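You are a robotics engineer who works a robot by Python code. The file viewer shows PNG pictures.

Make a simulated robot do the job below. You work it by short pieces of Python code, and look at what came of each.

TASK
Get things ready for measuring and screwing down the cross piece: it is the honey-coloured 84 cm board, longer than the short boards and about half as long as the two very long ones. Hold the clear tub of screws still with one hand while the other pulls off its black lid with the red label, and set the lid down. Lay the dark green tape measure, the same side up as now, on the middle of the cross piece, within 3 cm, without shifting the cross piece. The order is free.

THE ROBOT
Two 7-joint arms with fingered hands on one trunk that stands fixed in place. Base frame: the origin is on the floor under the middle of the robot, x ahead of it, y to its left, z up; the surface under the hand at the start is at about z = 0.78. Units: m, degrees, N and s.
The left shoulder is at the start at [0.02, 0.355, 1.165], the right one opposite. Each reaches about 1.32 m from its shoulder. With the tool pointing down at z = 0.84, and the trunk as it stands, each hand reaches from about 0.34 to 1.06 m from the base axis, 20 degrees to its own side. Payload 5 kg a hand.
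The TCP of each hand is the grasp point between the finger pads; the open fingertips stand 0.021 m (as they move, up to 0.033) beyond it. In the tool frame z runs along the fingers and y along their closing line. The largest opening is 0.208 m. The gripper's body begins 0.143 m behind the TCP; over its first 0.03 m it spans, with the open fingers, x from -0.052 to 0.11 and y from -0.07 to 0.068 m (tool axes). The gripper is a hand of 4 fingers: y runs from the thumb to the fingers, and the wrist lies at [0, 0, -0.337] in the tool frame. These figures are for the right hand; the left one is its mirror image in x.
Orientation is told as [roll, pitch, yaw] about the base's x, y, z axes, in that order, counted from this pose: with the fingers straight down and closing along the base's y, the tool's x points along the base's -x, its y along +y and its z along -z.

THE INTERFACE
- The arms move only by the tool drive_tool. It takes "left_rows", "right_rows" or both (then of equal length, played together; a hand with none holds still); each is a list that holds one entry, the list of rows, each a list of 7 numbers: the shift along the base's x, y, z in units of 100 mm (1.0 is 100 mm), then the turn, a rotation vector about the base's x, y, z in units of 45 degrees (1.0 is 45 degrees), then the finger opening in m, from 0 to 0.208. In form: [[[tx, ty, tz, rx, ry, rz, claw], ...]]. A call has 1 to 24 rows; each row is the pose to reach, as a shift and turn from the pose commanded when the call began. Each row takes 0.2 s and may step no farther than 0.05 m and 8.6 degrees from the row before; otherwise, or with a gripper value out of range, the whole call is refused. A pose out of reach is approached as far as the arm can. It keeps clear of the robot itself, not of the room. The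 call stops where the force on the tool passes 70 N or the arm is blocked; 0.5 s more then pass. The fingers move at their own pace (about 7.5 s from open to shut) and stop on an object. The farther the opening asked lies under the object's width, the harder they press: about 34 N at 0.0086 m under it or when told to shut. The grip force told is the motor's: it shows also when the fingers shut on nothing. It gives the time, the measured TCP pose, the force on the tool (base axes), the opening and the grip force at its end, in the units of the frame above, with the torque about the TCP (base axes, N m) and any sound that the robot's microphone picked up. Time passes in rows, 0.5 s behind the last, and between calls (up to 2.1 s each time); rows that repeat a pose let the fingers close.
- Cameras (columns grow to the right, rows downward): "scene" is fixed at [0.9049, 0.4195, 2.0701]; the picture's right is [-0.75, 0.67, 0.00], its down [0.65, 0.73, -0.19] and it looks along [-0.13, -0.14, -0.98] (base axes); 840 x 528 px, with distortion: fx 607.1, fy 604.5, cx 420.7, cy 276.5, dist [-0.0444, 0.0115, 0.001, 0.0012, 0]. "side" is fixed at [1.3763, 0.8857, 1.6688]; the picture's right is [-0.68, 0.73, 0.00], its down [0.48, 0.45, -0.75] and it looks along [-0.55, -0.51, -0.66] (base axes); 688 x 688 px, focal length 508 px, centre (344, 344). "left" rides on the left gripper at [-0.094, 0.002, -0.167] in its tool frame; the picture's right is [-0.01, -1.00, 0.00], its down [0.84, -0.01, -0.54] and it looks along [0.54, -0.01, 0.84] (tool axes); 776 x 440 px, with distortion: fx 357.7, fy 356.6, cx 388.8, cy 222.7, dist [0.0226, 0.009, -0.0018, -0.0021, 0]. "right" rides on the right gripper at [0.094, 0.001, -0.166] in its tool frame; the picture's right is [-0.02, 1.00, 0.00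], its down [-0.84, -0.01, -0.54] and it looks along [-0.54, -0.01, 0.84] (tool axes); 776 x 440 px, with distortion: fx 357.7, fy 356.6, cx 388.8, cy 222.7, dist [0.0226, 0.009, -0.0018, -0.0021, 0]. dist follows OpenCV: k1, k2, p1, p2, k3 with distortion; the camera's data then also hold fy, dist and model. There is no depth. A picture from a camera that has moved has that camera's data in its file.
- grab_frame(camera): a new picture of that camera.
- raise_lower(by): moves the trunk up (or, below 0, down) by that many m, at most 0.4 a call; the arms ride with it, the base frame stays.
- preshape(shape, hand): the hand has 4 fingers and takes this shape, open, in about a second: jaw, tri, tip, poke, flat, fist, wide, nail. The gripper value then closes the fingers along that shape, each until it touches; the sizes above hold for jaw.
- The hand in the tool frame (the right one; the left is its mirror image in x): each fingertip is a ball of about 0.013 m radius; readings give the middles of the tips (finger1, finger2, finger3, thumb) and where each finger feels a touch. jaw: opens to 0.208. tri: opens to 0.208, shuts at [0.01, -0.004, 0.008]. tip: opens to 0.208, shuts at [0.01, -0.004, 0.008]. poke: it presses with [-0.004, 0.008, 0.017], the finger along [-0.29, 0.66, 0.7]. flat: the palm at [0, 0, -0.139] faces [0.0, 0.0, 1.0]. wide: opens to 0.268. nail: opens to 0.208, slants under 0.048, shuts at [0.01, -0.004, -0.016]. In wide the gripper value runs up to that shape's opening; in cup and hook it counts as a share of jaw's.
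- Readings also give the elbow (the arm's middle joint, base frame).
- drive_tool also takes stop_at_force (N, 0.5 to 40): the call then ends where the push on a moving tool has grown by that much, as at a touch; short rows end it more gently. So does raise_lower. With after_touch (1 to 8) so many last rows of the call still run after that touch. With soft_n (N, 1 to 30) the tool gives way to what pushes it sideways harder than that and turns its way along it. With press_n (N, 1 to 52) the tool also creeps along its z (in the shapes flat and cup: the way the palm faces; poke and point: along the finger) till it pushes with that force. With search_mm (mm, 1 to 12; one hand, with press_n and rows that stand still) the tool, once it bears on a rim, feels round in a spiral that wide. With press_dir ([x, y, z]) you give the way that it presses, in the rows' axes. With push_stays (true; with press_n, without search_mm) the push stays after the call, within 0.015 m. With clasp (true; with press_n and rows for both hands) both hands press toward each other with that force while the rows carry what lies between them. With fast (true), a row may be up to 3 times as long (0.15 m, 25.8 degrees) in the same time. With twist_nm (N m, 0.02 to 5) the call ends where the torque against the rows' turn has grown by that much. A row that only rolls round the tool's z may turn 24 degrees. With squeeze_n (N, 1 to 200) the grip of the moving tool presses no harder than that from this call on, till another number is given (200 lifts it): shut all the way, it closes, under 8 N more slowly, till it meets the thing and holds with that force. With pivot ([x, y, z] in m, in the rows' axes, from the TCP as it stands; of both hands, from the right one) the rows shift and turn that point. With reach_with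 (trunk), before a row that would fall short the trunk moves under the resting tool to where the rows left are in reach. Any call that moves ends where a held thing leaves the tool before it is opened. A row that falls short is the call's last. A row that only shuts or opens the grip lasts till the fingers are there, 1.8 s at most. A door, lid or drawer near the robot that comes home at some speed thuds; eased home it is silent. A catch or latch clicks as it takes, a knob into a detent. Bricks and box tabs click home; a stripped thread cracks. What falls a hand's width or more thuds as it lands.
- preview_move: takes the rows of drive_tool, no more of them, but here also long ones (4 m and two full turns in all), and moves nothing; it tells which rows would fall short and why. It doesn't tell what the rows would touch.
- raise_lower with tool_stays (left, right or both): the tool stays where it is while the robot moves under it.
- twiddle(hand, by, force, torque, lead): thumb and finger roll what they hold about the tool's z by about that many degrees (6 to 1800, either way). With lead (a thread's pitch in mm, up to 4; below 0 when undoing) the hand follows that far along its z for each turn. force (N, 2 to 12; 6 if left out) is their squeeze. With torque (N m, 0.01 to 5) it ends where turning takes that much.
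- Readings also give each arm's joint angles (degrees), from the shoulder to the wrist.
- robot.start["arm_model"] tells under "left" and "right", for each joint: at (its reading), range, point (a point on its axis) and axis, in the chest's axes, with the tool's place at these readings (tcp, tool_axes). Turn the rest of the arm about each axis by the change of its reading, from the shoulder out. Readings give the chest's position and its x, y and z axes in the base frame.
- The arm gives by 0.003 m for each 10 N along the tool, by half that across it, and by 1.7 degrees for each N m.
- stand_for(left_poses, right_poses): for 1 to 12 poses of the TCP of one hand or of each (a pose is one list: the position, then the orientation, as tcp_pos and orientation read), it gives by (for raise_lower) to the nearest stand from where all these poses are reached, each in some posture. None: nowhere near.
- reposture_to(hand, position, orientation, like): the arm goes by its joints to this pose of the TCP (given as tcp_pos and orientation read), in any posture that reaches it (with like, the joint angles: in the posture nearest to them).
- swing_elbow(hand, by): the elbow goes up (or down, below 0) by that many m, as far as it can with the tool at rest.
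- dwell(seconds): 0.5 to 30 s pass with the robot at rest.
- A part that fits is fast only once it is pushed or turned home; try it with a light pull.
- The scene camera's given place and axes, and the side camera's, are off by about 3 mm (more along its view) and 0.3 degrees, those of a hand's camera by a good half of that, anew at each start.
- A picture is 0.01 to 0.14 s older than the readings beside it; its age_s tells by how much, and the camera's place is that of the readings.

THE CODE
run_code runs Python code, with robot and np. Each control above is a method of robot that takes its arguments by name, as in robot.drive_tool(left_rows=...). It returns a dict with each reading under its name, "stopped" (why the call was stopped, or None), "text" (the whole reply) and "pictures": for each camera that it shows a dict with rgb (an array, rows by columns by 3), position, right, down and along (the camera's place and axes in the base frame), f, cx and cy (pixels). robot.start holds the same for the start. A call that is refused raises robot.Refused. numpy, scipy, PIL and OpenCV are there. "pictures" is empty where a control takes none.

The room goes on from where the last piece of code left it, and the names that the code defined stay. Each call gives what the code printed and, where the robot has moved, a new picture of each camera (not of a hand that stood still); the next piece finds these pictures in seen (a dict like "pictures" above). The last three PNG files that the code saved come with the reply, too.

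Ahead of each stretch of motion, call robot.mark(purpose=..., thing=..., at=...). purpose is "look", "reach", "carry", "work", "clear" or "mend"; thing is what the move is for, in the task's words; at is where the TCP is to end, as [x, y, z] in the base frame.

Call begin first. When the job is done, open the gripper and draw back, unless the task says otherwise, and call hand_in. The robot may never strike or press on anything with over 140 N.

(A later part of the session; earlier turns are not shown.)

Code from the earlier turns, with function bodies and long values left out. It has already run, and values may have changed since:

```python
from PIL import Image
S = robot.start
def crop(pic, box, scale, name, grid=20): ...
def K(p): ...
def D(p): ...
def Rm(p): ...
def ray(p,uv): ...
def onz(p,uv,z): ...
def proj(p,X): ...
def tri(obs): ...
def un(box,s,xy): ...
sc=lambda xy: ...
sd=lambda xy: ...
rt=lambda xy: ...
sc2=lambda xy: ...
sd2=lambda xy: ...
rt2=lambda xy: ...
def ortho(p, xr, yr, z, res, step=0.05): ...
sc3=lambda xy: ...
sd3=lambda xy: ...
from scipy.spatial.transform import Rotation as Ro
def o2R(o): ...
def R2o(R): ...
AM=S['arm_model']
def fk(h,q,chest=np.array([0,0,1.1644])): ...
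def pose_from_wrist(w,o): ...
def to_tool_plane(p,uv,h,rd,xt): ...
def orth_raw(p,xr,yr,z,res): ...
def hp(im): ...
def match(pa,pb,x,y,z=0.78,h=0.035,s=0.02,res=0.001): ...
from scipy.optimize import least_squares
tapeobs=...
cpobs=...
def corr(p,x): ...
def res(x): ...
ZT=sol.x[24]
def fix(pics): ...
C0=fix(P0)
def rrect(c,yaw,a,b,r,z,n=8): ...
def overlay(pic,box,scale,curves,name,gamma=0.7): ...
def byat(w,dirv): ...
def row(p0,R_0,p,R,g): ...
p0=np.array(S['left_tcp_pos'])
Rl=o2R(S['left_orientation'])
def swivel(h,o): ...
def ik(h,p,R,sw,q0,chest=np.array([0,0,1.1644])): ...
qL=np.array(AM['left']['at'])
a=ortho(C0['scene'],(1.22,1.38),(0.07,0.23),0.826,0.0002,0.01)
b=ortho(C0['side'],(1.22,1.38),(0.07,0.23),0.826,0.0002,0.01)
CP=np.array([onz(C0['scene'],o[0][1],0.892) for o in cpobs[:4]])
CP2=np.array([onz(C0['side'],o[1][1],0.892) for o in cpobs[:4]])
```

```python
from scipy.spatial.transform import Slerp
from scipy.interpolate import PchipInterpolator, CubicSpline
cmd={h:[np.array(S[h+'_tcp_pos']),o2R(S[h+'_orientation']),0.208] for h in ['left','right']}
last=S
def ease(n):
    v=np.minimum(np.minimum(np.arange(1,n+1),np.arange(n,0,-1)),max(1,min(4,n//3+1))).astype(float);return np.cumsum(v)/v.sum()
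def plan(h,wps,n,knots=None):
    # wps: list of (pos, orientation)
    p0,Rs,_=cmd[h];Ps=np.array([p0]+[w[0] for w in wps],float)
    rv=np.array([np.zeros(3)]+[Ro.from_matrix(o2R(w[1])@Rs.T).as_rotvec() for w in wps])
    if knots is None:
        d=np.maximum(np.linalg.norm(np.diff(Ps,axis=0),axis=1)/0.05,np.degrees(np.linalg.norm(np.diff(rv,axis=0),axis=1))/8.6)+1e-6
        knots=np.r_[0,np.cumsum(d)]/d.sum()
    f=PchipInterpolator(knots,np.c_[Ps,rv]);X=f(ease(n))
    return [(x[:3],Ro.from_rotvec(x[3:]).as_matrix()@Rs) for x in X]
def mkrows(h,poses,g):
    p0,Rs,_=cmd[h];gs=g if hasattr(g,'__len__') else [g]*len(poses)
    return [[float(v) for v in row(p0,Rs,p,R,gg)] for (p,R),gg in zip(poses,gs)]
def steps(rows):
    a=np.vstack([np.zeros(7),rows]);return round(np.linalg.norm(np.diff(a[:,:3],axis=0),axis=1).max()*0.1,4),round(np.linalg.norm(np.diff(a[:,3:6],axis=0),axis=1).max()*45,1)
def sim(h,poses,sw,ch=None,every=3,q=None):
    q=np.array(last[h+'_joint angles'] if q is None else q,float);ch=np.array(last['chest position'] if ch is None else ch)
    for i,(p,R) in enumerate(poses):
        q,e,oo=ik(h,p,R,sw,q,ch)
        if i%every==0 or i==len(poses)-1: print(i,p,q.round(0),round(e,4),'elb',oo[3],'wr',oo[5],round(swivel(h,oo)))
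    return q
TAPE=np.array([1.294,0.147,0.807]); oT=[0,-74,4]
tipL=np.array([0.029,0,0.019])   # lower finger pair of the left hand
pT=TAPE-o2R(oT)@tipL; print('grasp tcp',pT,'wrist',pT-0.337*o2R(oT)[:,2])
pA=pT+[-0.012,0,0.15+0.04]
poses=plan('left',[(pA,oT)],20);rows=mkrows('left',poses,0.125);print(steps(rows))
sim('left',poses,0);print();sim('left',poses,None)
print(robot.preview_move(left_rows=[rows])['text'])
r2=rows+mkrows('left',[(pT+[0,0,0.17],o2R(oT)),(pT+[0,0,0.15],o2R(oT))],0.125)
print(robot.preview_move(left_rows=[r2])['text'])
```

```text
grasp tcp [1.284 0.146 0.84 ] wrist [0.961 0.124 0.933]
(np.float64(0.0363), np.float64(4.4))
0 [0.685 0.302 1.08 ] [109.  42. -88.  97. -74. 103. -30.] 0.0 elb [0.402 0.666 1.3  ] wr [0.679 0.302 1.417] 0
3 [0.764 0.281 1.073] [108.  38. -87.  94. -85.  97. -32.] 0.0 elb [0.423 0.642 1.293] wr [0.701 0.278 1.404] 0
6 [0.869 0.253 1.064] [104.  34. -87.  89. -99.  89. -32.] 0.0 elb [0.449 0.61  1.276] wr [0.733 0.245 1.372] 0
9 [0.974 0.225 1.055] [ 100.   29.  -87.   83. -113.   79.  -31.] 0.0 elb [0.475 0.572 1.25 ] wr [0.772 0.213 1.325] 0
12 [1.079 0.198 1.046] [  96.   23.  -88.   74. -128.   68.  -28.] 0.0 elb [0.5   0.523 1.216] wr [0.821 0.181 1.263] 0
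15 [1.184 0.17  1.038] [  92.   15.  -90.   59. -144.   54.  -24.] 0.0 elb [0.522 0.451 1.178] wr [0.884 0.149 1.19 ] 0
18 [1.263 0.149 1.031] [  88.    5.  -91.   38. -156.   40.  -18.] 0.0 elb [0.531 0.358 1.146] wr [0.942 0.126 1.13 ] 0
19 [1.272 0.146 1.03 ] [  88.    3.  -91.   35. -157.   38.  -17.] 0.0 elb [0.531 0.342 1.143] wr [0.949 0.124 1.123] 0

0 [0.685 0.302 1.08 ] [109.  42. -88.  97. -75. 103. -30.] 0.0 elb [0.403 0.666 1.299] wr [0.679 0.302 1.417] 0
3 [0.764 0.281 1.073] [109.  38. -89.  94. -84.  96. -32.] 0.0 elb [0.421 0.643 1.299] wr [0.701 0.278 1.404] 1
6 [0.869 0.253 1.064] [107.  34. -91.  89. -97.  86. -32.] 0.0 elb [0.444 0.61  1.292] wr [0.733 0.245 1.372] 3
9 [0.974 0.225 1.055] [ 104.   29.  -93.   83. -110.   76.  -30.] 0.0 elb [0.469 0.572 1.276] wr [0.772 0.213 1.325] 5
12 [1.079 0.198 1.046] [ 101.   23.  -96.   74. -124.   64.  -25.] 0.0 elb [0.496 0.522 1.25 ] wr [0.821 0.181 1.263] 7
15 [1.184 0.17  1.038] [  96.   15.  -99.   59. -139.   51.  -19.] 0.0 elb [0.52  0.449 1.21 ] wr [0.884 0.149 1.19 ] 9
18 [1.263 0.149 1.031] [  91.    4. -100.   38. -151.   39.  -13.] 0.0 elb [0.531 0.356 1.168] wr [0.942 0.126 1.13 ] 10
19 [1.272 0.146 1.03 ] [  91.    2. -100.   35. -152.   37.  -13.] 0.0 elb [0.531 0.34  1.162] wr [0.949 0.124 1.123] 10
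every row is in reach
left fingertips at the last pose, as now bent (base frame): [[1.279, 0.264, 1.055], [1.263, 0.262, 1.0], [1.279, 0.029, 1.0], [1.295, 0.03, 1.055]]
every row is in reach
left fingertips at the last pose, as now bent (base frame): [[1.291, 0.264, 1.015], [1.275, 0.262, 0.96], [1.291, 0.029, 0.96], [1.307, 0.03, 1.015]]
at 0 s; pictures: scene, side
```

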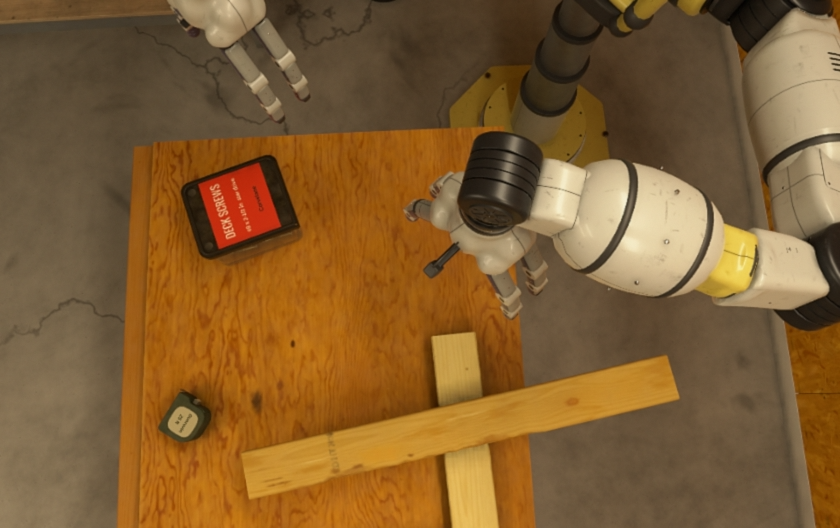

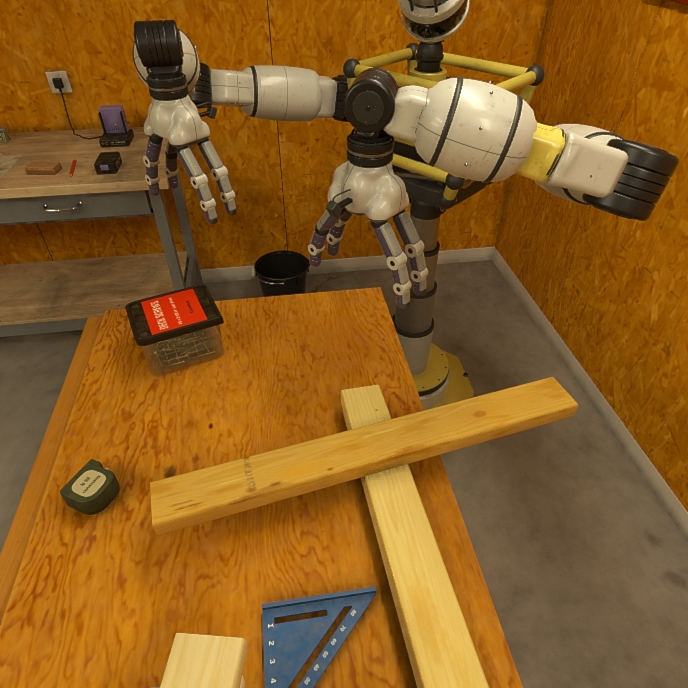

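```python
MID=np.array([0.880,0.523,0.892]);dz=np.array([0,0,0.15])
for yawP in [-10,-25,-43]:
    oP=[0,-74,yawP];pP=MID+[0,0,0.029]-o2R(oP)@tipL
    save=cmd['left'];cmd['left']=[pT+dz,o2R(oT),0.06]
    cp_=plan('left',[(pT+dz+[-0.02,0.005,0.12],[0,-74,0]),(pT+dz+[-0.12,0.10,0.18],[0,-74,(yawP-10)/2]),(pP+dz+[0.02,-0.02,0.06],oP),(pP+dz+[0,0,0.015],oP)],18)
    cmd['left']=save
    sim('left',cp_,0,q=[88,3,-91,35,-157,38,-17]);
    rr=mkrows('left',[poses[6],poses[13],poses[19],(pT+dz,o2R(oT))]+cp_,0.125);print(yawP,robot.preview_move(left_rows=[rr])['text'])
```

```text
0 [1.283 0.146 1.005] [  86.   -1.  -91.   27. -157.   33.  -18.] 0.0 elb [0.528 0.312 1.13 ] wr [0.96  0.125 1.098] 0
3 [1.265 0.151 1.107] [  92.    7.  -90.   41. -150.   38.  -25.] 0.0 elb [0.53  0.381 1.183] wr [0.941 0.15  1.2  ] 0
6 [1.174 0.236 1.169] [  96.   29.  -89.   71. -141.   38.  -32.] 0.0 elb [0.48  0.573 1.216] wr [0.855 0.291 1.262] 0
9 [1.067 0.337 1.17 ] [  98.   47.  -91.   92. -143.   41.  -28.] 0.0 elb [0.393 0.701 1.217] wr [0.748 0.393 1.263] 0
12 [0.956 0.441 1.168] [ 102.   64.  -94.  107. -140.   39.  -29.] 0.0 elb [0.274 0.795 1.217] wr [0.637 0.497 1.261] 0
15 [0.882 0.512 1.156] [ 109.   75. -102.  115. -138.   35.  -32.] 0.0 elb [0.178 0.839 1.211] wr [0.563 0.569 1.249] 0
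17 [0.87  0.525 1.119] [ 103.   78.  -99.  117. -142.   34.  -30.] 0.0 elb [0.161 0.846 1.191] wr [0.551 0.581 1.212] 0
-10 every row is in reach
left fingertips at the last pose, as now bent (base frame): [[0.905, 0.637, 1.144], [0.889, 0.64, 1.089], [0.849, 0.409, 1.089], [0.864, 0.406, 1.144]]
0 [1.283 0.146 1.005] [  86.   -1.  -91.   27. -157.   34.  -18.] 0.0 elb [0.528 0.311 1.13 ] wr [0.96  0.124 1.098] 0
3 [1.265 0.151 1.107] [  92.    7.  -90.   41. -150.   38.  -25.] 0.0 elb [0.53  0.381 1.183] wr [0.941 0.15  1.2  ] 0
6 [1.174 0.236 1.169] [  96.   31.  -90.   69. -130.   30.  -44.] 0.0 elb [0.472 0.588 1.216] wr [0.864 0.329 1.262] 0
9 [1.067 0.338 1.17 ] [  99.   50.  -92.   88. -122.   27.  -51.] 0.0 elb [0.375 0.719 1.217] wr [0.766 0.457 1.263] 0
12 [0.957 0.443 1.168] [ 104.   66.  -97.  100. -108.   23.  -65.] 0.0 elb [0.253 0.807 1.216] wr [0.662 0.576 1.261] 0
15 [0.883 0.515 1.156] [ 112.   77. -106.  106.  -94.   20.  -79.] 0.0 elb [0.16  0.844 1.21 ] wr [0.589 0.652 1.249] 0
17 [0.871 0.527 1.119] [ 105.   80. -102.  108.  -95.   19.  -81.] 0.0 elb [0.144 0.85  1.19 ] wr [0.577 0.664 1.212] 0
-25 every row is in reach
left fingertips at the last pose, as now bent (base frame): [[0.934, 0.626, 1.144], [0.919, 0.633, 1.089], [0.82, 0.421, 1.089], [0.835, 0.414, 1.144]]
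0 [1.283 0.146 1.005] [  86.   -1.  -91.   27. -157.   34.  -18.] 0.0 elb [0.528 0.311 1.13 ] wr [0.96  0.124 1.098] 0
3 [1.265 0.151 1.108] [  92.    7.  -90.   41. -150.   38.  -25.] 0.0 elb [0.53  0.382 1.183] wr [0.941 0.15  1.201] 0
6 [1.175 0.235 1.169] [  97.   32.  -90.   65. -107.   23.  -68.] 0.0 elb [0.469 0.595 1.216] wr [0.881 0.37  1.262] 0
9 [1.069 0.337 1.17 ] [  99.   49.  -92.   78.  -70.   22. -106.] 0.0 elb [0.376 0.718 1.216] wr [0.804 0.523 1.263] 0
12 [0.959 0.444 1.168] [ 103.   65.  -97.   87.  -43.   28. -134.] 0.0 elb [0.268 0.799 1.216] wr [0.716 0.658 1.261] 0
15 [0.885 0.517 1.156] [ 108.   74. -103.   91.  -34.   33. -144.] 0.0 elb [0.188 0.836 1.21 ] wr [0.648 0.738 1.249] 0
17 [0.872 0.53  1.119] [ 102.   77.  -99.   92.  -32.   33. -148.] 0.0 elb [0.173 0.842 1.19 ] wr [0.635 0.751 1.212] 0
-43 every row is in reach
left fingertips at the last pose, as now bent (base frame): [[0.963, 0.604, 1.144], [0.952, 0.615, 1.089], [0.792, 0.444, 1.089], [0.804, 0.433, 1.144]]
at 0 s; pictures: scene, side
```

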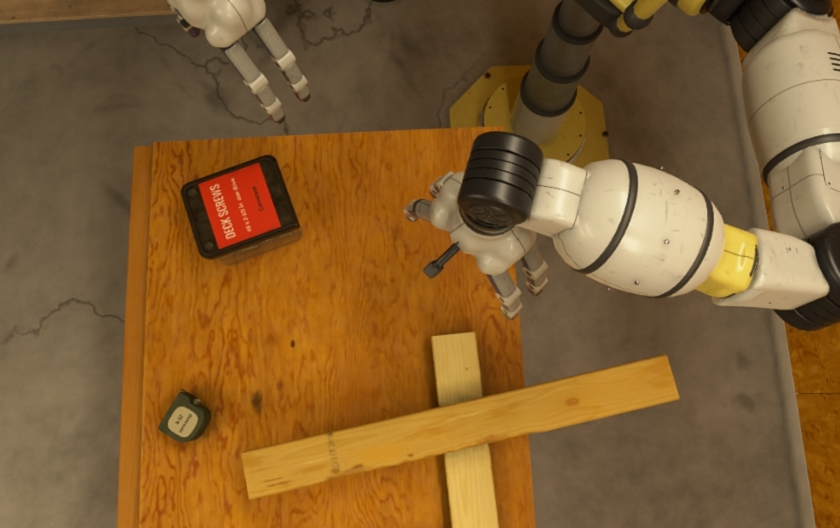

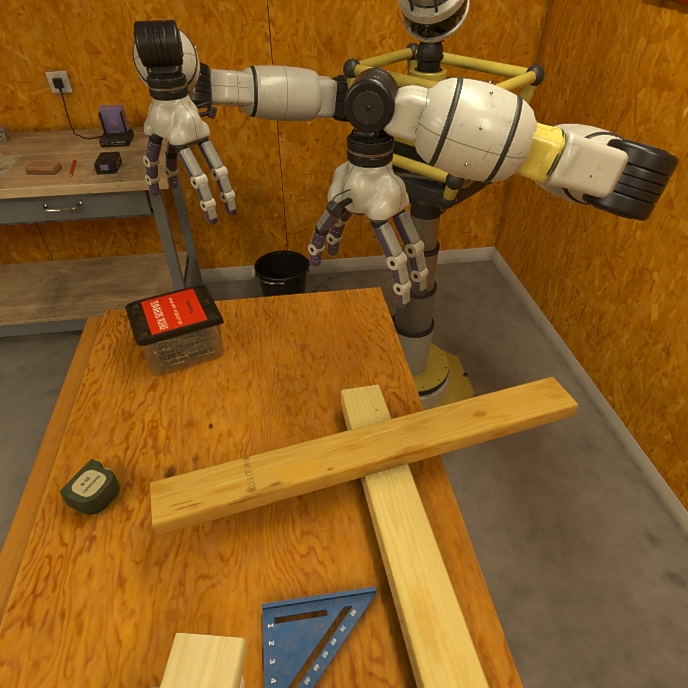

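```python
def go(pl={},**kw):
    # pl: hand -> (poses, opening)
    global last
    args={h+'_rows':[mkrows(h,*v)] for h,v in pl.items()}
    r=robot.drive_tool(**args,**kw);last=r
    for h,(poses,g) in pl.items():
        gg=g[-1] if hasattr(g,'__len__') else g
        if r['stopped']: cmd[h]=[np.array(r[h+'_tcp_pos']),o2R(r[h+'_orientation']),gg]
        else: cmd[h]=[np.array(poses[-1][0]),poses[-1][1],gg]
    print(r['text']);return r
robot.mark(purpose='reach',thing='dark green tape measure',at=[float(v) for v in pT])
poses=plan('left',[(pA,oT)],18);print(steps(mkrows('left',poses,0.12)))
r=go({'left':(poses,0.12)})
```

```text
(np.float64(0.0412), np.float64(4.9))
time: 4.1
left_tcp_pos: [1.2721, 0.1457, 1.0299]
left_orientation: [0.2, -73.8, 3.8]
left_ft_force: [-0.2, 0.3, 0.5]
left_moment: [-0.02, -0.01, -0.03]
left_gripper_width: 0.1197
left_finger_force: 0.1
left_shape: jaw
left_fingertips: [[-0.0293, 0.0715, 0.0079], [0.0283, 0.0719, 0.0082], [0.029, -0.0721, 0.0083], [-0.0283, -0.0724, 0.0092]]
left_joint angles: [90.4, 2.4, -99.7, 34.8, -151.5, 37.0, -13.4]
left_elbow: [0.5318, 0.3415, 1.1609]
right_tcp_pos: [0.7483, -0.215, 1.1072]
right_orientation: [0.0, -0.1, 2.5]
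right_ft_force: [-0.9, 0.3, 0.7]
right_moment: [-0.01, -0.04, -0.02]
right_gripper_width: 0.2079
right_finger_force: 0.0
right_shape: jaw
right_fingertips: [[0.0297, 0.1161, 0.0093], [-0.0289, 0.1158, 0.0086], [-0.0292, -0.1157, 0.0085], [0.0292, -0.1174, 0.0079]]
right_joint angles: [99.9, 27.1, -72.3, 81.4, -84.1, 113.0, 144.4]
right_elbow: [0.4806, -0.5543, 1.2569]
left joints allow a turn about the tool's z of: [180.0, -190.0]
trunk travel left (down, up): [-0.543, 0.078]
chest position: [0.0002, -0.0002, 1.1644]
chest axes: [[1.0, 0.0002, -0.0017], [-0.0002, 1.0, -0.0002], [0.0017, 0.0002, 1.0]]
at 4 s; pictures: scene, left, side
```

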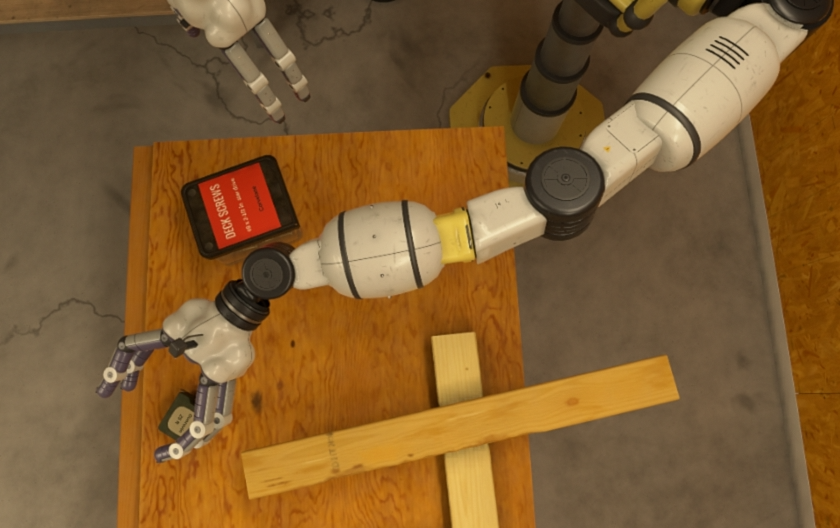

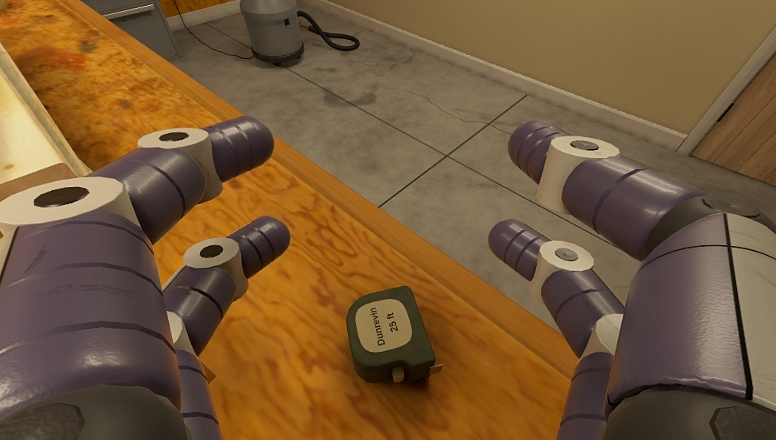

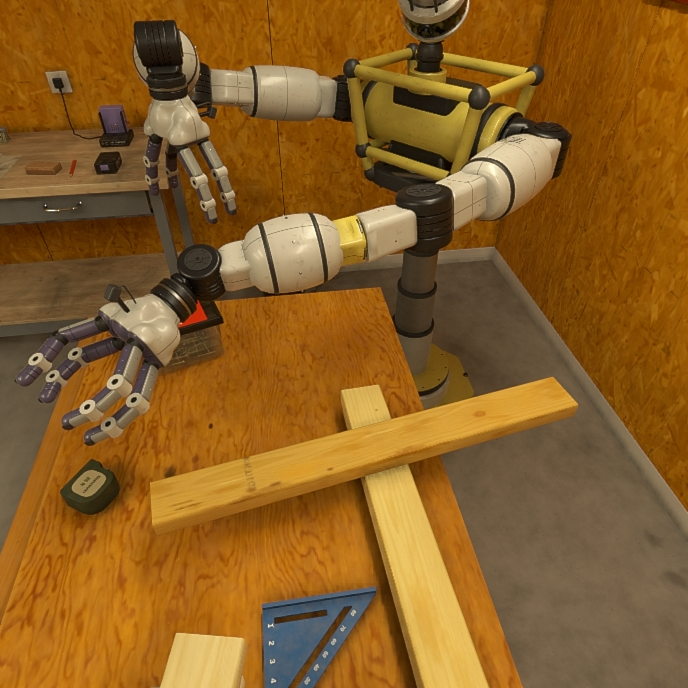

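```python
C1=fix(seen)
Image.fromarray(ortho(C1['left'],(1.22,1.38),(0.07,0.23),0.826,0.0002,0.01)).save('a.png')
print(onz(C1['left'],(383.5,325),0.8265), tri([(C1['left'],(383.5,325))]+[(C0[k],uv) for k,uv in tapeobs[0]]))
for uv in [(62,197),(173,137),(585,146)]:
    print('joint',to_tool_plane(C1['left'],uv,'left',last,-0.043))
```

```text
[1.295 0.15  0.827] (array([1.295, 0.151, 0.828]), [[-0.4, -0.3], [0.1, 0.1], [0.1, -0.1], [-0.3, -0.0]])
joint [-0.043  0.09  -0.08 ]
joint [-0.043  0.085 -0.03 ]
joint [-0.043 -0.076 -0.033]
at 4 s; pictures: a.png
```

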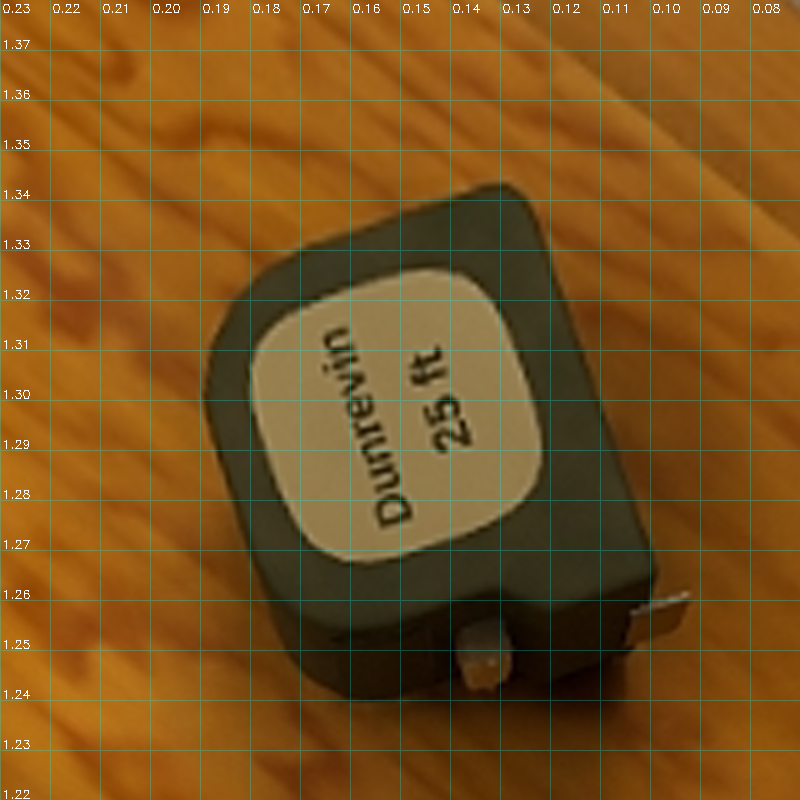

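```python
def sync(r,hands=('left','right')):
    global last
    last=r
    for h in hands: cmd[h]=[np.array(r[h+'_tcp_pos']),o2R(r[h+'_orientation']),cmd[h][2]]
r=robot.raise_lower(by=-0.15);print(r['text']);sync(r)
```

```text
time: 6.6
left_tcp_pos: [1.2714, 0.1453, 0.8816]
left_orientation: [0.3, -74.1, 3.8]
left_ft_force: [-0.5, 0.0, 0.8]
left_moment: [-0.04, 0.04, 0.05]
left_gripper_width: 0.1197
left_finger_force: 0.2
left_shape: jaw
left_fingertips: [[-0.0293, 0.0715, 0.0079], [0.0283, 0.0719, 0.0082], [0.029, -0.0721, 0.0083], [-0.0283, -0.0724, 0.0092]]
left_joint angles: [90.2, 4.2, -93.4, 38.4, -156.7, 39.6, -14.9]
left_elbow: [0.5377, 0.357, 1.002]
right_tcp_pos: [0.7479, -0.2161, 0.9579]
right_orientation: [0.1, -0.2, 2.5]
right_ft_force: [0.1, 0.6, -0.4]
right_moment: [0.0, -0.01, 0.0]
right_gripper_width: 0.2079
right_finger_force: 0.0
right_shape: jaw
right_fingertips: [[0.0297, 0.1161, 0.0093], [-0.0289, 0.1158, 0.0086], [-0.0292, -0.1157, 0.0085], [0.0292, -0.1174, 0.0079]]
right_joint angles: [101.4, 27.6, -72.1, 82.6, -83.8, 113.1, 145.2]
right_elbow: [0.4877, -0.5618, 1.1069]
trunk travel left (down, up): [-0.393, 0.228]
chest position: [0.0074, -0.0004, 1.0149]
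chest axes: [[0.9996, -0.0001, -0.0285], [0.0001, 1.0, 0.0], [0.0285, 0.0, 0.9996]]
at 7 s; pictures: scene, right, left, side
```

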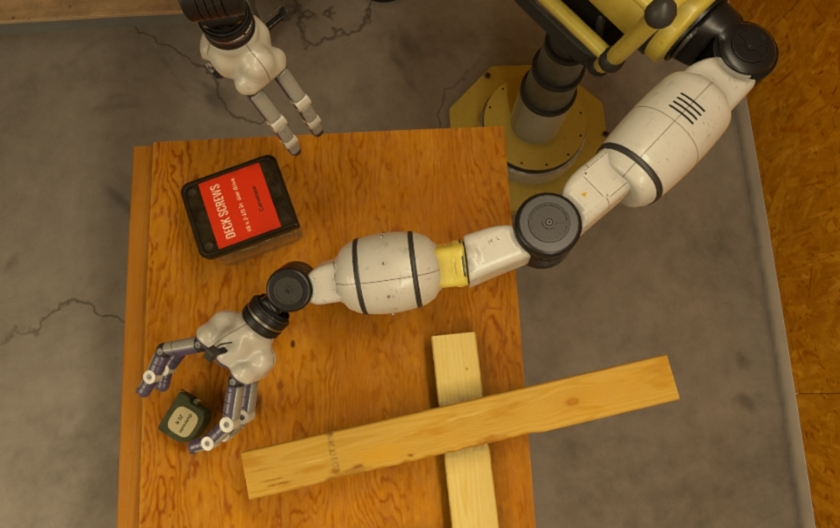

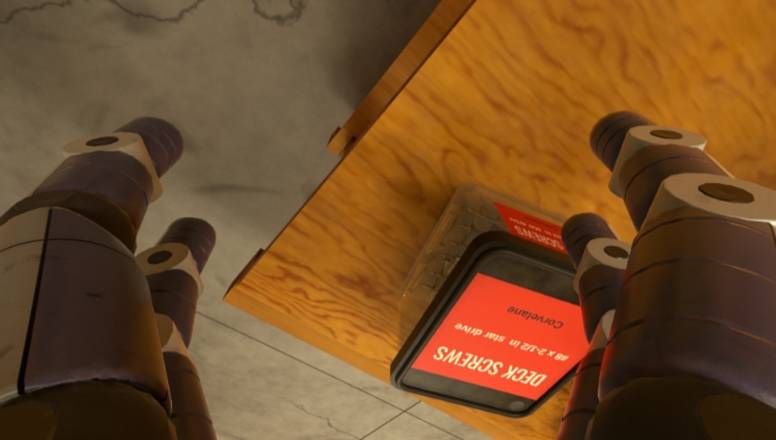

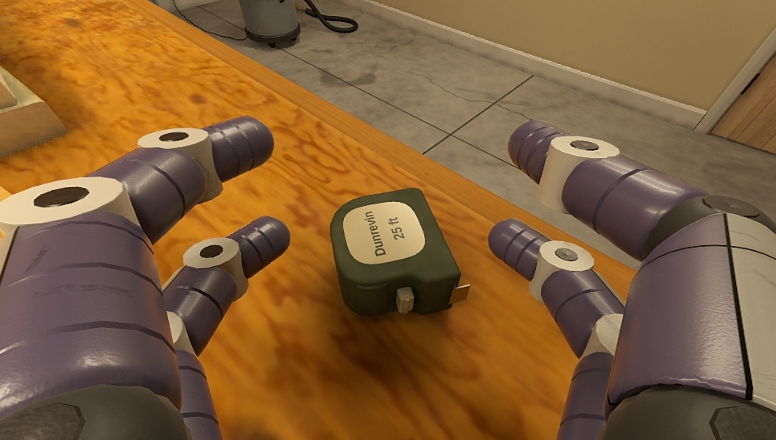

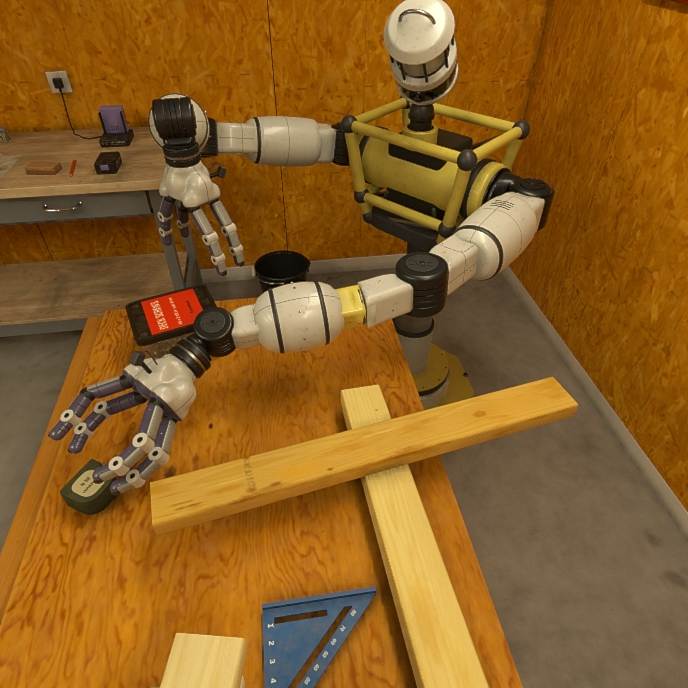

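```python
C2=fix(seen)
_fk0=fk
def fk(h,q,chest=None):
    A=np.array(last['chest axes']).T;c=np.array(last['chest position']) if chest is None else np.array(chest)
    t,R,o=_fk0(h,q,np.zeros(3));return A@t+c,A@R,o@A.T+c
print(fk('left',last['left_joint angles'])[0],fk('right',last['right_joint angles'])[0])
A=np.array(last['chest axes']);print(A@_fk0('left',last['left_joint angles'],np.zeros(3))[0]+last['chest position'])
print(tri([(C1['left'],(383.5,325)),(C2['left'],(384,232))]+[(C0[k],uv) for k,uv in tapeobs[0]]))
tipL=np.array([0.029,0,0.008]);TAPE=np.array([1.294,0.1475,0.807])
for oT in [[0,-74,4],[0,-75,4],[0,-76,4],[0,-75,2],[0,-76,2]]:
    pT=TAPE-o2R(oT)@tipL;w=pT-0.337*o2R(oT)[:,2]
    ps=plan('left',[(pT,oT)],5);print(oT,pT,np.linalg.norm(w-[0.0274,0.355,1.0155]),robot.preview_move(left_rows=[mkrows('left',ps,0.11)])['text'])
```

```text
[1.271 0.144 0.88 ] [ 0.749 -0.216  0.957]
[1.276 0.144 0.952]
(array([1.295, 0.15 , 0.828]), [[-0.2, -0.2], [-0.7, -0.3], [0.0, -0.0], [0.1, -0.2], [-0.4, -0.1]])
[0, -74, 4] [1.294 0.148 0.837] 0.9751449839957723 every row is in reach
left fingertips at the last pose, as now bent (base frame): [[1.305, 0.221, 0.861], [1.289, 0.22, 0.805], [1.299, 0.076, 0.805], [1.316, 0.076, 0.861]]
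[0, -75, 4] [1.294 0.147 0.837] 0.9736697531002475 every row is in reach
left fingertips at the last pose, as now bent (base frame): [[1.304, 0.221, 0.861], [1.289, 0.22, 0.805], [1.299, 0.076, 0.805], [1.315, 0.076, 0.861]]
[0, -76, 4] [1.293 0.147 0.837] 0.9723274160806404 every row is in reach
left fingertips at the last pose, as now bent (base frame): [[1.303, 0.221, 0.861], [1.289, 0.22, 0.805], [1.299, 0.076, 0.805], [1.314, 0.076, 0.861]]
[0, -75, 2] [1.294 0.147 0.837] 0.9704707017310897 every row is in reach
left fingertips at the last pose, as now bent (base frame): [[1.307, 0.22, 0.861], [1.291, 0.22, 0.805], [1.296, 0.076, 0.805], [1.312, 0.076, 0.861]]
[0, -76, 2] [1.293 0.147 0.837] 0.9691042552803023 every row is in reach
left fingertips at the last pose, as now bent (base frame): [[1.306, 0.22, 0.861], [1.291, 0.22, 0.805], [1.296, 0.076, 0.805], [1.311, 0.076, 0.861]]
at 7 s; pictures: scene, side
```

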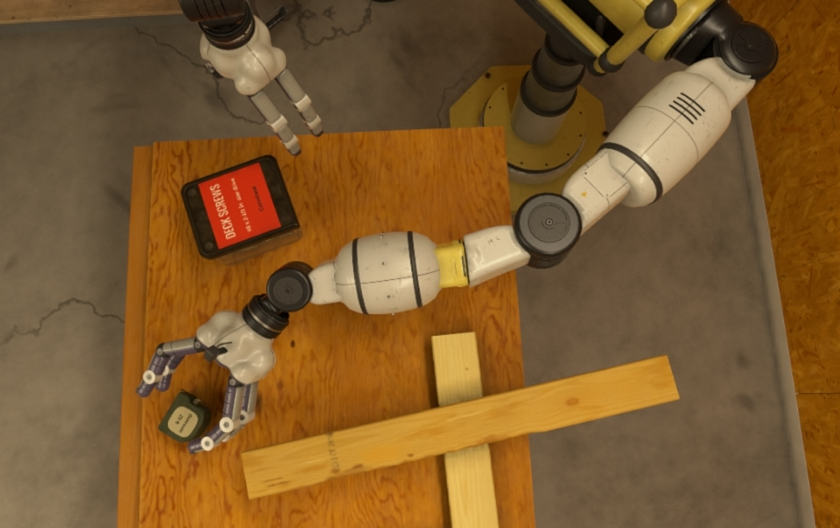

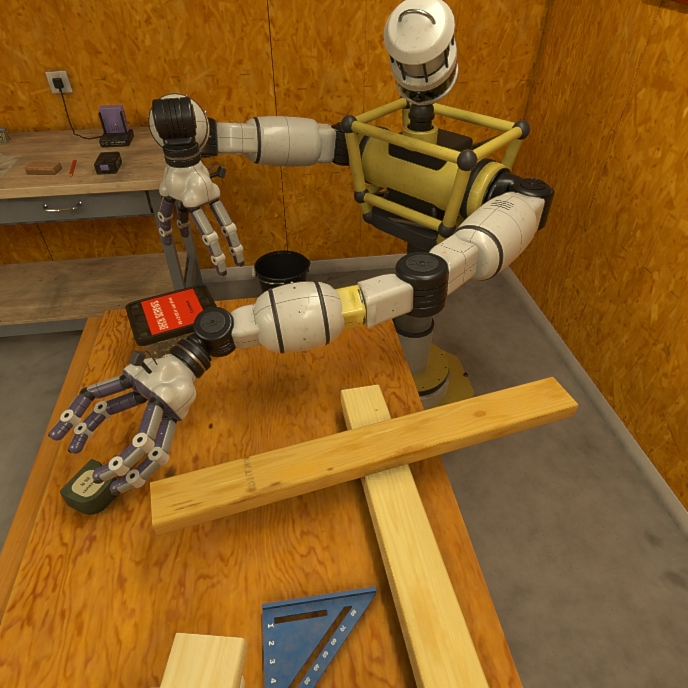

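```python
cmd['left']=[pA-[0,0,0.15],o2R([0,-74,4]),0.12]
oT=[0,-75,4];pT=TAPE-o2R(oT)@tipL
robot.mark(purpose='reach',thing='dark green tape measure',at=[float(v) for v in pT])
ps=plan('left',[(pT,oT)],6)
r=go({'left':(ps,[0.12,0.118,0.114,0.11,0.104,0.098])})
```

```text
time: 8.3
left_tcp_pos: [1.293, 0.1467, 0.836]
left_orientation: [-0.2, -74.9, 4.0]
left_ft_force: [-0.1, 0.4, -0.6]
left_moment: [0.0, -0.02, -0.03]
left_gripper_width: 0.0971
left_finger_force: 0.1
left_shape: jaw
left_fingertips: [[-0.0292, 0.0609, 0.0084], [0.029, 0.0616, 0.0082], [0.0283, -0.0606, 0.0079], [-0.0281, -0.0612, 0.0081]]
left_joint angles: [89.7, -2.1, -106.4, 25.1, -150.8, 30.3, -8.6]
left_elbow: [0.5352, 0.3011, 0.9853]
right_tcp_pos: [0.7485, -0.2162, 0.9559]
right_orientation: [0.0, -0.1, 2.5]
right_ft_force: [0.2, -0.7, 0.2]
right_moment: [0.05, -0.01, 0.02]
right_gripper_width: 0.2079
right_finger_force: 0.1
right_shape: jaw
right_fingertips: [[0.0297, 0.1161, 0.0093], [-0.0289, 0.1158, 0.0086], [-0.0292, -0.1157, 0.0085], [0.0292, -0.1174, 0.0079]]
right_joint angles: [101.3, 27.6, -72.1, 82.6, -83.8, 113.1, 145.2]
right_elbow: [0.4877, -0.5618, 1.1069]
left joints allow a turn about the tool's z of: [180.0, -190.0]
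trunk travel left (down, up): [-0.393, 0.228]
chest position: [0.0077, -0.0004, 1.015]
chest axes: [[0.9996, 0.0, -0.0287], [0.0, 1.0, 0.0], [0.0287, 0.0, 0.9996]]
at 8 s; pictures: scene, left, side
```

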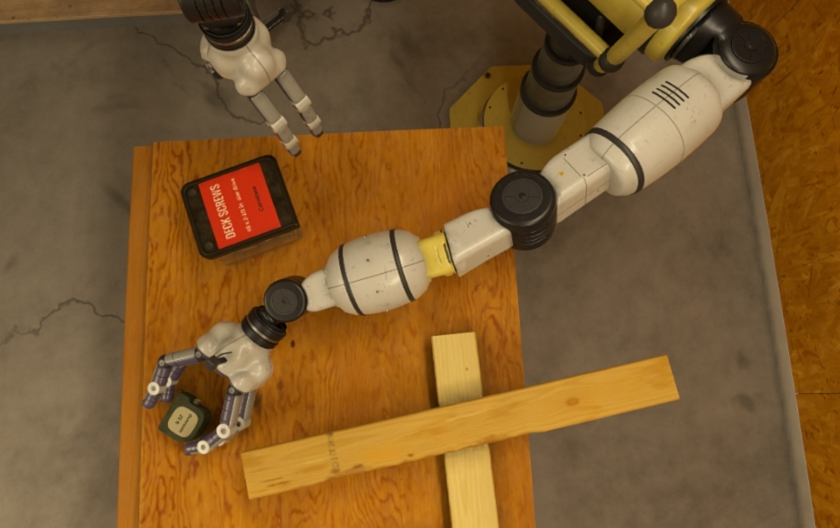

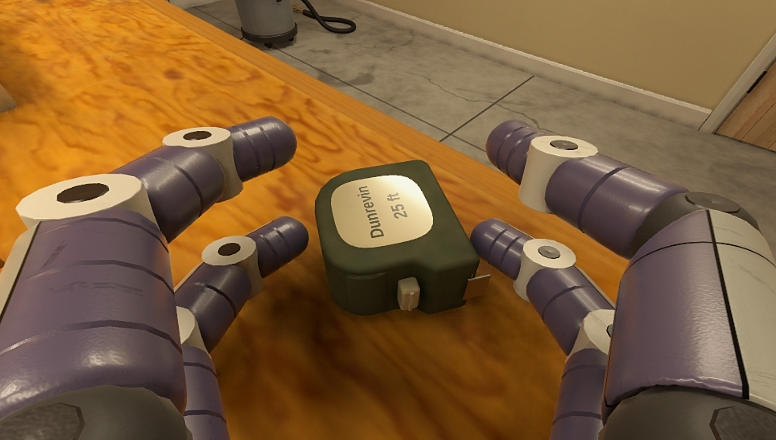

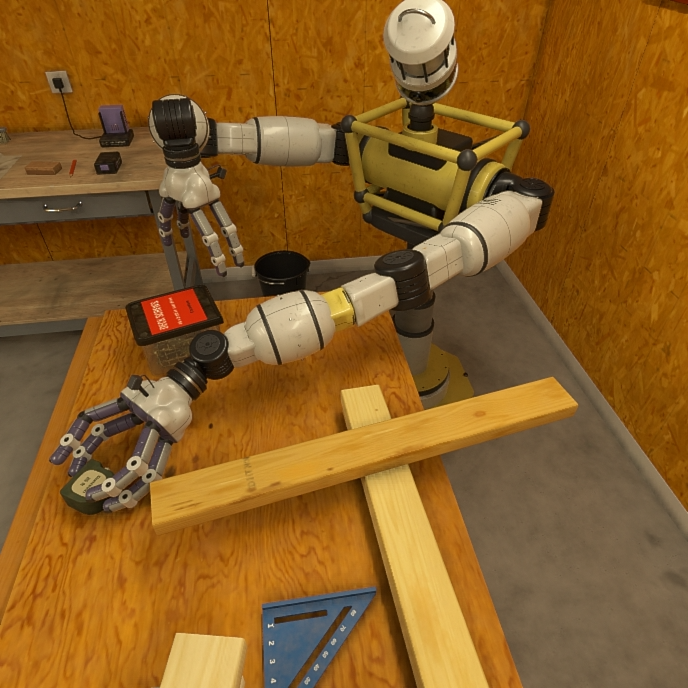

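```python
C3=fix(seen)
def hold(h,n): return [(cmd[h][0].copy(),cmd[h][1].copy()) for _ in range(n)]
r=go({'left':(hold('left',1),0.058)})
```

```text
time: 9.8
left_tcp_pos: [1.2922, 0.1474, 0.838]
left_orientation: [0.1, -74.8, 3.8]
left_ft_force: [-4.0, 0.5, 1.5]
left_mean force: [-0.27, 0.53, 0.64]
left_moment: [0.0, 0.15, -0.04]
left_gripper_width: 0.0621
left_finger_force: 0.0
left_shape: jaw
left_fingertips: [[-0.0294, 0.0402, 0.0083], [0.0289, 0.0497, 0.0108], [0.0286, -0.0484, 0.0094], [-0.0298, -0.0412, 0.0077]]
left_touch: [-, [0.029, 0.0394, 0.0122], [0.0305, -0.0392, 0.0069], -]
left_joint angles: [89.7, -2.1, -106.4, 25.3, -150.6, 30.5, -8.9]
left_elbow: [0.5343, 0.2995, 0.9906]
right_tcp_pos: [0.7483, -0.216, 0.9561]
right_orientation: [0.0, -0.1, 2.5]
right_ft_force: [-0.9, 0.5, 0.4]
right_mean force: [0.05, 0.07, -0.07]
right_moment: [0.0, -0.01, 0.03]
right_gripper_width: 0.2079
right_finger_force: 0.0
right_shape: jaw
right_fingertips: [[0.0297, 0.1161, 0.0093], [-0.0289, 0.1158, 0.0086], [-0.0292, -0.1157, 0.0085], [0.0292, -0.1174, 0.0079]]
right_joint angles: [101.3, 27.6, -72.1, 82.6, -83.8, 113.1, 145.2]
right_elbow: [0.4877, -0.5618, 1.1069]
left joints allow a turn about the tool's z of: [180.0, -190.0]
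trunk travel left (down, up): [-0.393, 0.228]
chest position: [0.0074, -0.0004, 1.0151]
chest axes: [[0.9996, 0.0002, -0.0284], [-0.0002, 1.0, 0.0], [0.0284, 0.0, 0.9996]]
at 10 s; pictures: scene, left, side
```

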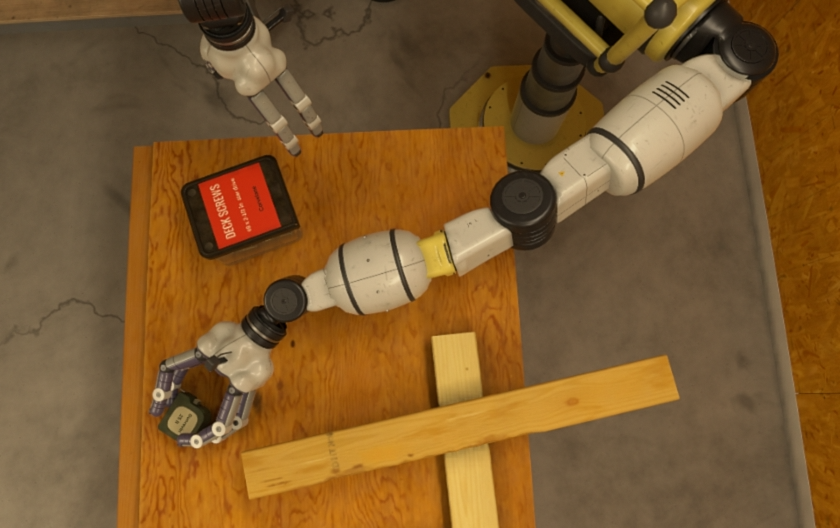

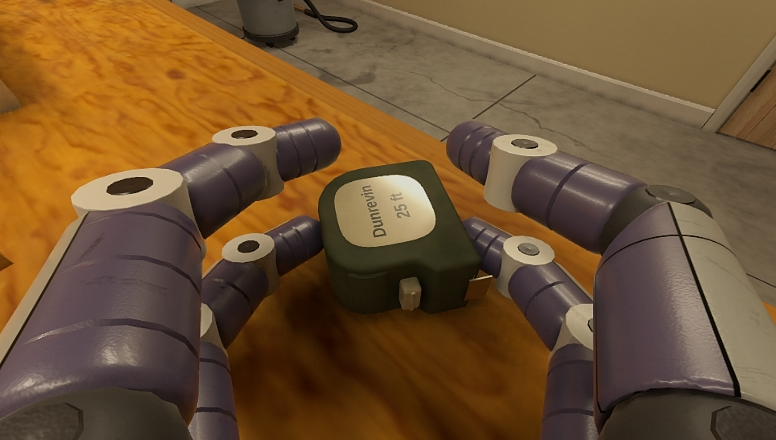

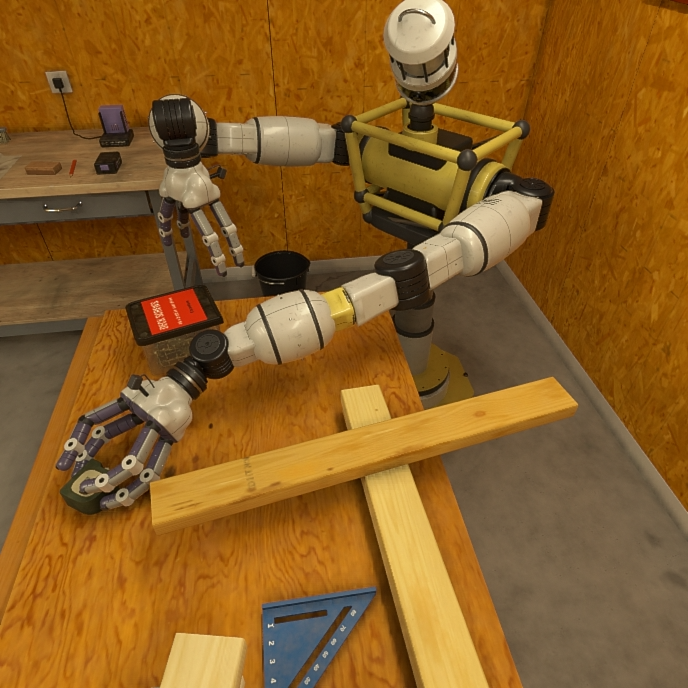

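```python
r=go({'left':(hold('left',2),0.035)})
```

```text
time: 15.5
left_tcp_pos: [1.2939, 0.1466, 0.8364]
left_orientation: [-0.3, -74.9, 4.3]
left_ft_force: [0.8, -0.4, 0.3]
left_mean force: [0.69, -0.45, 1.17]
left_moment: [0.02, -0.04, 0.07]
left_gripper_width: 0.0484
left_finger_force: 28.1
left_shape: jaw
left_fingertips: [[-0.0295, 0.0048, -0.0042], [0.0292, 0.049, 0.0084], [0.029, -0.0481, 0.0083], [-0.0296, -0.0159, -0.0009]]
left_touch: [-, [0.029, 0.04, 0.0111], [0.0302, -0.0396, 0.0052], -]
left_joint angles: [89.6, -2.4, -106.4, 24.6, -150.6, 30.3, -8.9]
left_elbow: [0.5348, 0.2979, 0.9849]
right_tcp_pos: [0.7484, -0.2162, 0.9559]
right_orientation: [0.0, -0.1, 2.5]
right_ft_force: [0.4, 0.3, -0.6]
right_mean force: [-0.05, 0.12, 0.13]
right_moment: [-0.01, 0.0, 0.0]
right_gripper_width: 0.2079
right_finger_force: 0.0
right_shape: jaw
right_fingertips: [[0.0297, 0.1161, 0.0093], [-0.0289, 0.1158, 0.0086], [-0.0292, -0.1157, 0.0085], [0.0292, -0.1174, 0.0079]]
right_joint angles: [101.3, 27.6, -72.1, 82.6, -83.8, 113.1, 145.2]
right_elbow: [0.4877, -0.5618, 1.1069]
left joints allow a turn about the tool's z of: [180.0, -190.0]
trunk travel left (down, up): [-0.393, 0.228]
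chest position: [0.0075, -0.0004, 1.015]
chest axes: [[0.9996, 0.0, -0.0286], [0.0, 1.0, 0.0], [0.0286, 0.0, 0.9996]]
at 16 s; pictures: scene, left, side
```

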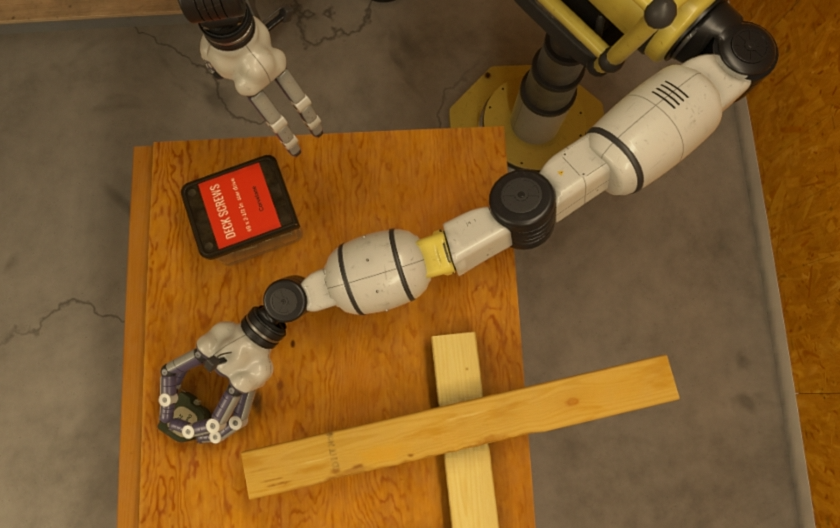

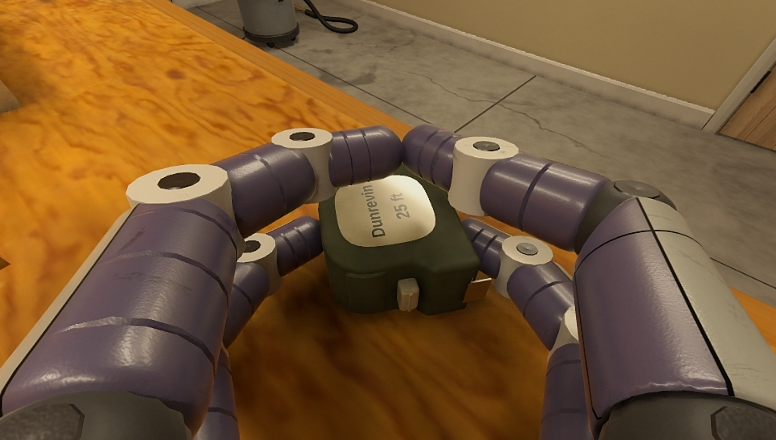

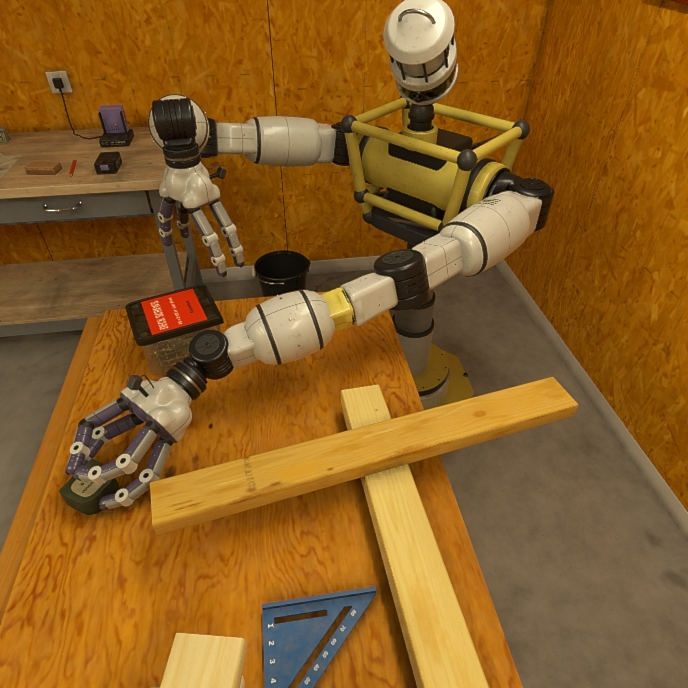

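```python
C4=fix(seen)
oP=[0,-75,-10];pP=MID+[0,0,TAPE[2]-ZT]-o2R(oP)@tipL;print(pP)
robot.mark(purpose='carry',thing='dark green tape measure',at=[float(v) for v in pP])
ps=plan('left',[(pT+[-0.008,0,0.045],[0,-75,3])],5)
r=go({'left':(ps,0.035)})
```

```text
[0.88  0.523 0.951]
time: 18.3
left_tcp_pos: [1.2867, 0.1483, 0.8802]
left_orientation: [0.3, -75.0, 2.9]
left_ft_force: [0.4, 0.0, -4.7]
left_moment: [0.04, 0.0, -0.04]
left_gripper_width: 0.0517
left_finger_force: 34.1
left_shape: jaw
left_fingertips: [[-0.0287, 0.0162, 0.0016], [0.0283, 0.0493, 0.0089], [0.029, -0.0481, 0.0083], [-0.0286, -0.0258, 0.0034]]
left_touch: [-, [0.0287, 0.0403, 0.0106], [0.0301, -0.0373, 0.0073], -]
left_joint angles: [94.4, 1.0, -110.8, 32.7, -146.8, 32.8, -7.2]
left_elbow: [0.5355, 0.3285, 1.0261]
right_tcp_pos: [0.7486, -0.2162, 0.9557]
right_orientation: [0.0, -0.1, 2.5]
right_ft_force: [-0.1, 0.2, 0.2]
right_moment: [-0.05, -0.01, 0.03]
right_gripper_width: 0.2079
right_finger_force: 0.0
right_shape: jaw
right_fingertips: [[0.0297, 0.1161, 0.0093], [-0.0289, 0.1158, 0.0086], [-0.0292, -0.1157, 0.0085], [0.0292, -0.1174, 0.0079]]
right_joint angles: [101.4, 27.6, -72.1, 82.6, -83.8, 113.1, 145.2]
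right_elbow: [0.4877, -0.5618, 1.1069]
left joints allow a turn about the tool's z of: [180.0, -190.0]
trunk travel left (down, up): [-0.393, 0.228]
chest position: [0.0079, -0.0003, 1.0145]
chest axes: [[0.9996, 0.0, -0.0292], [0.0, 1.0, -0.0001], [0.0292, 0.0001, 0.9996]]
at 19 s; pictures: scene, left, side
```

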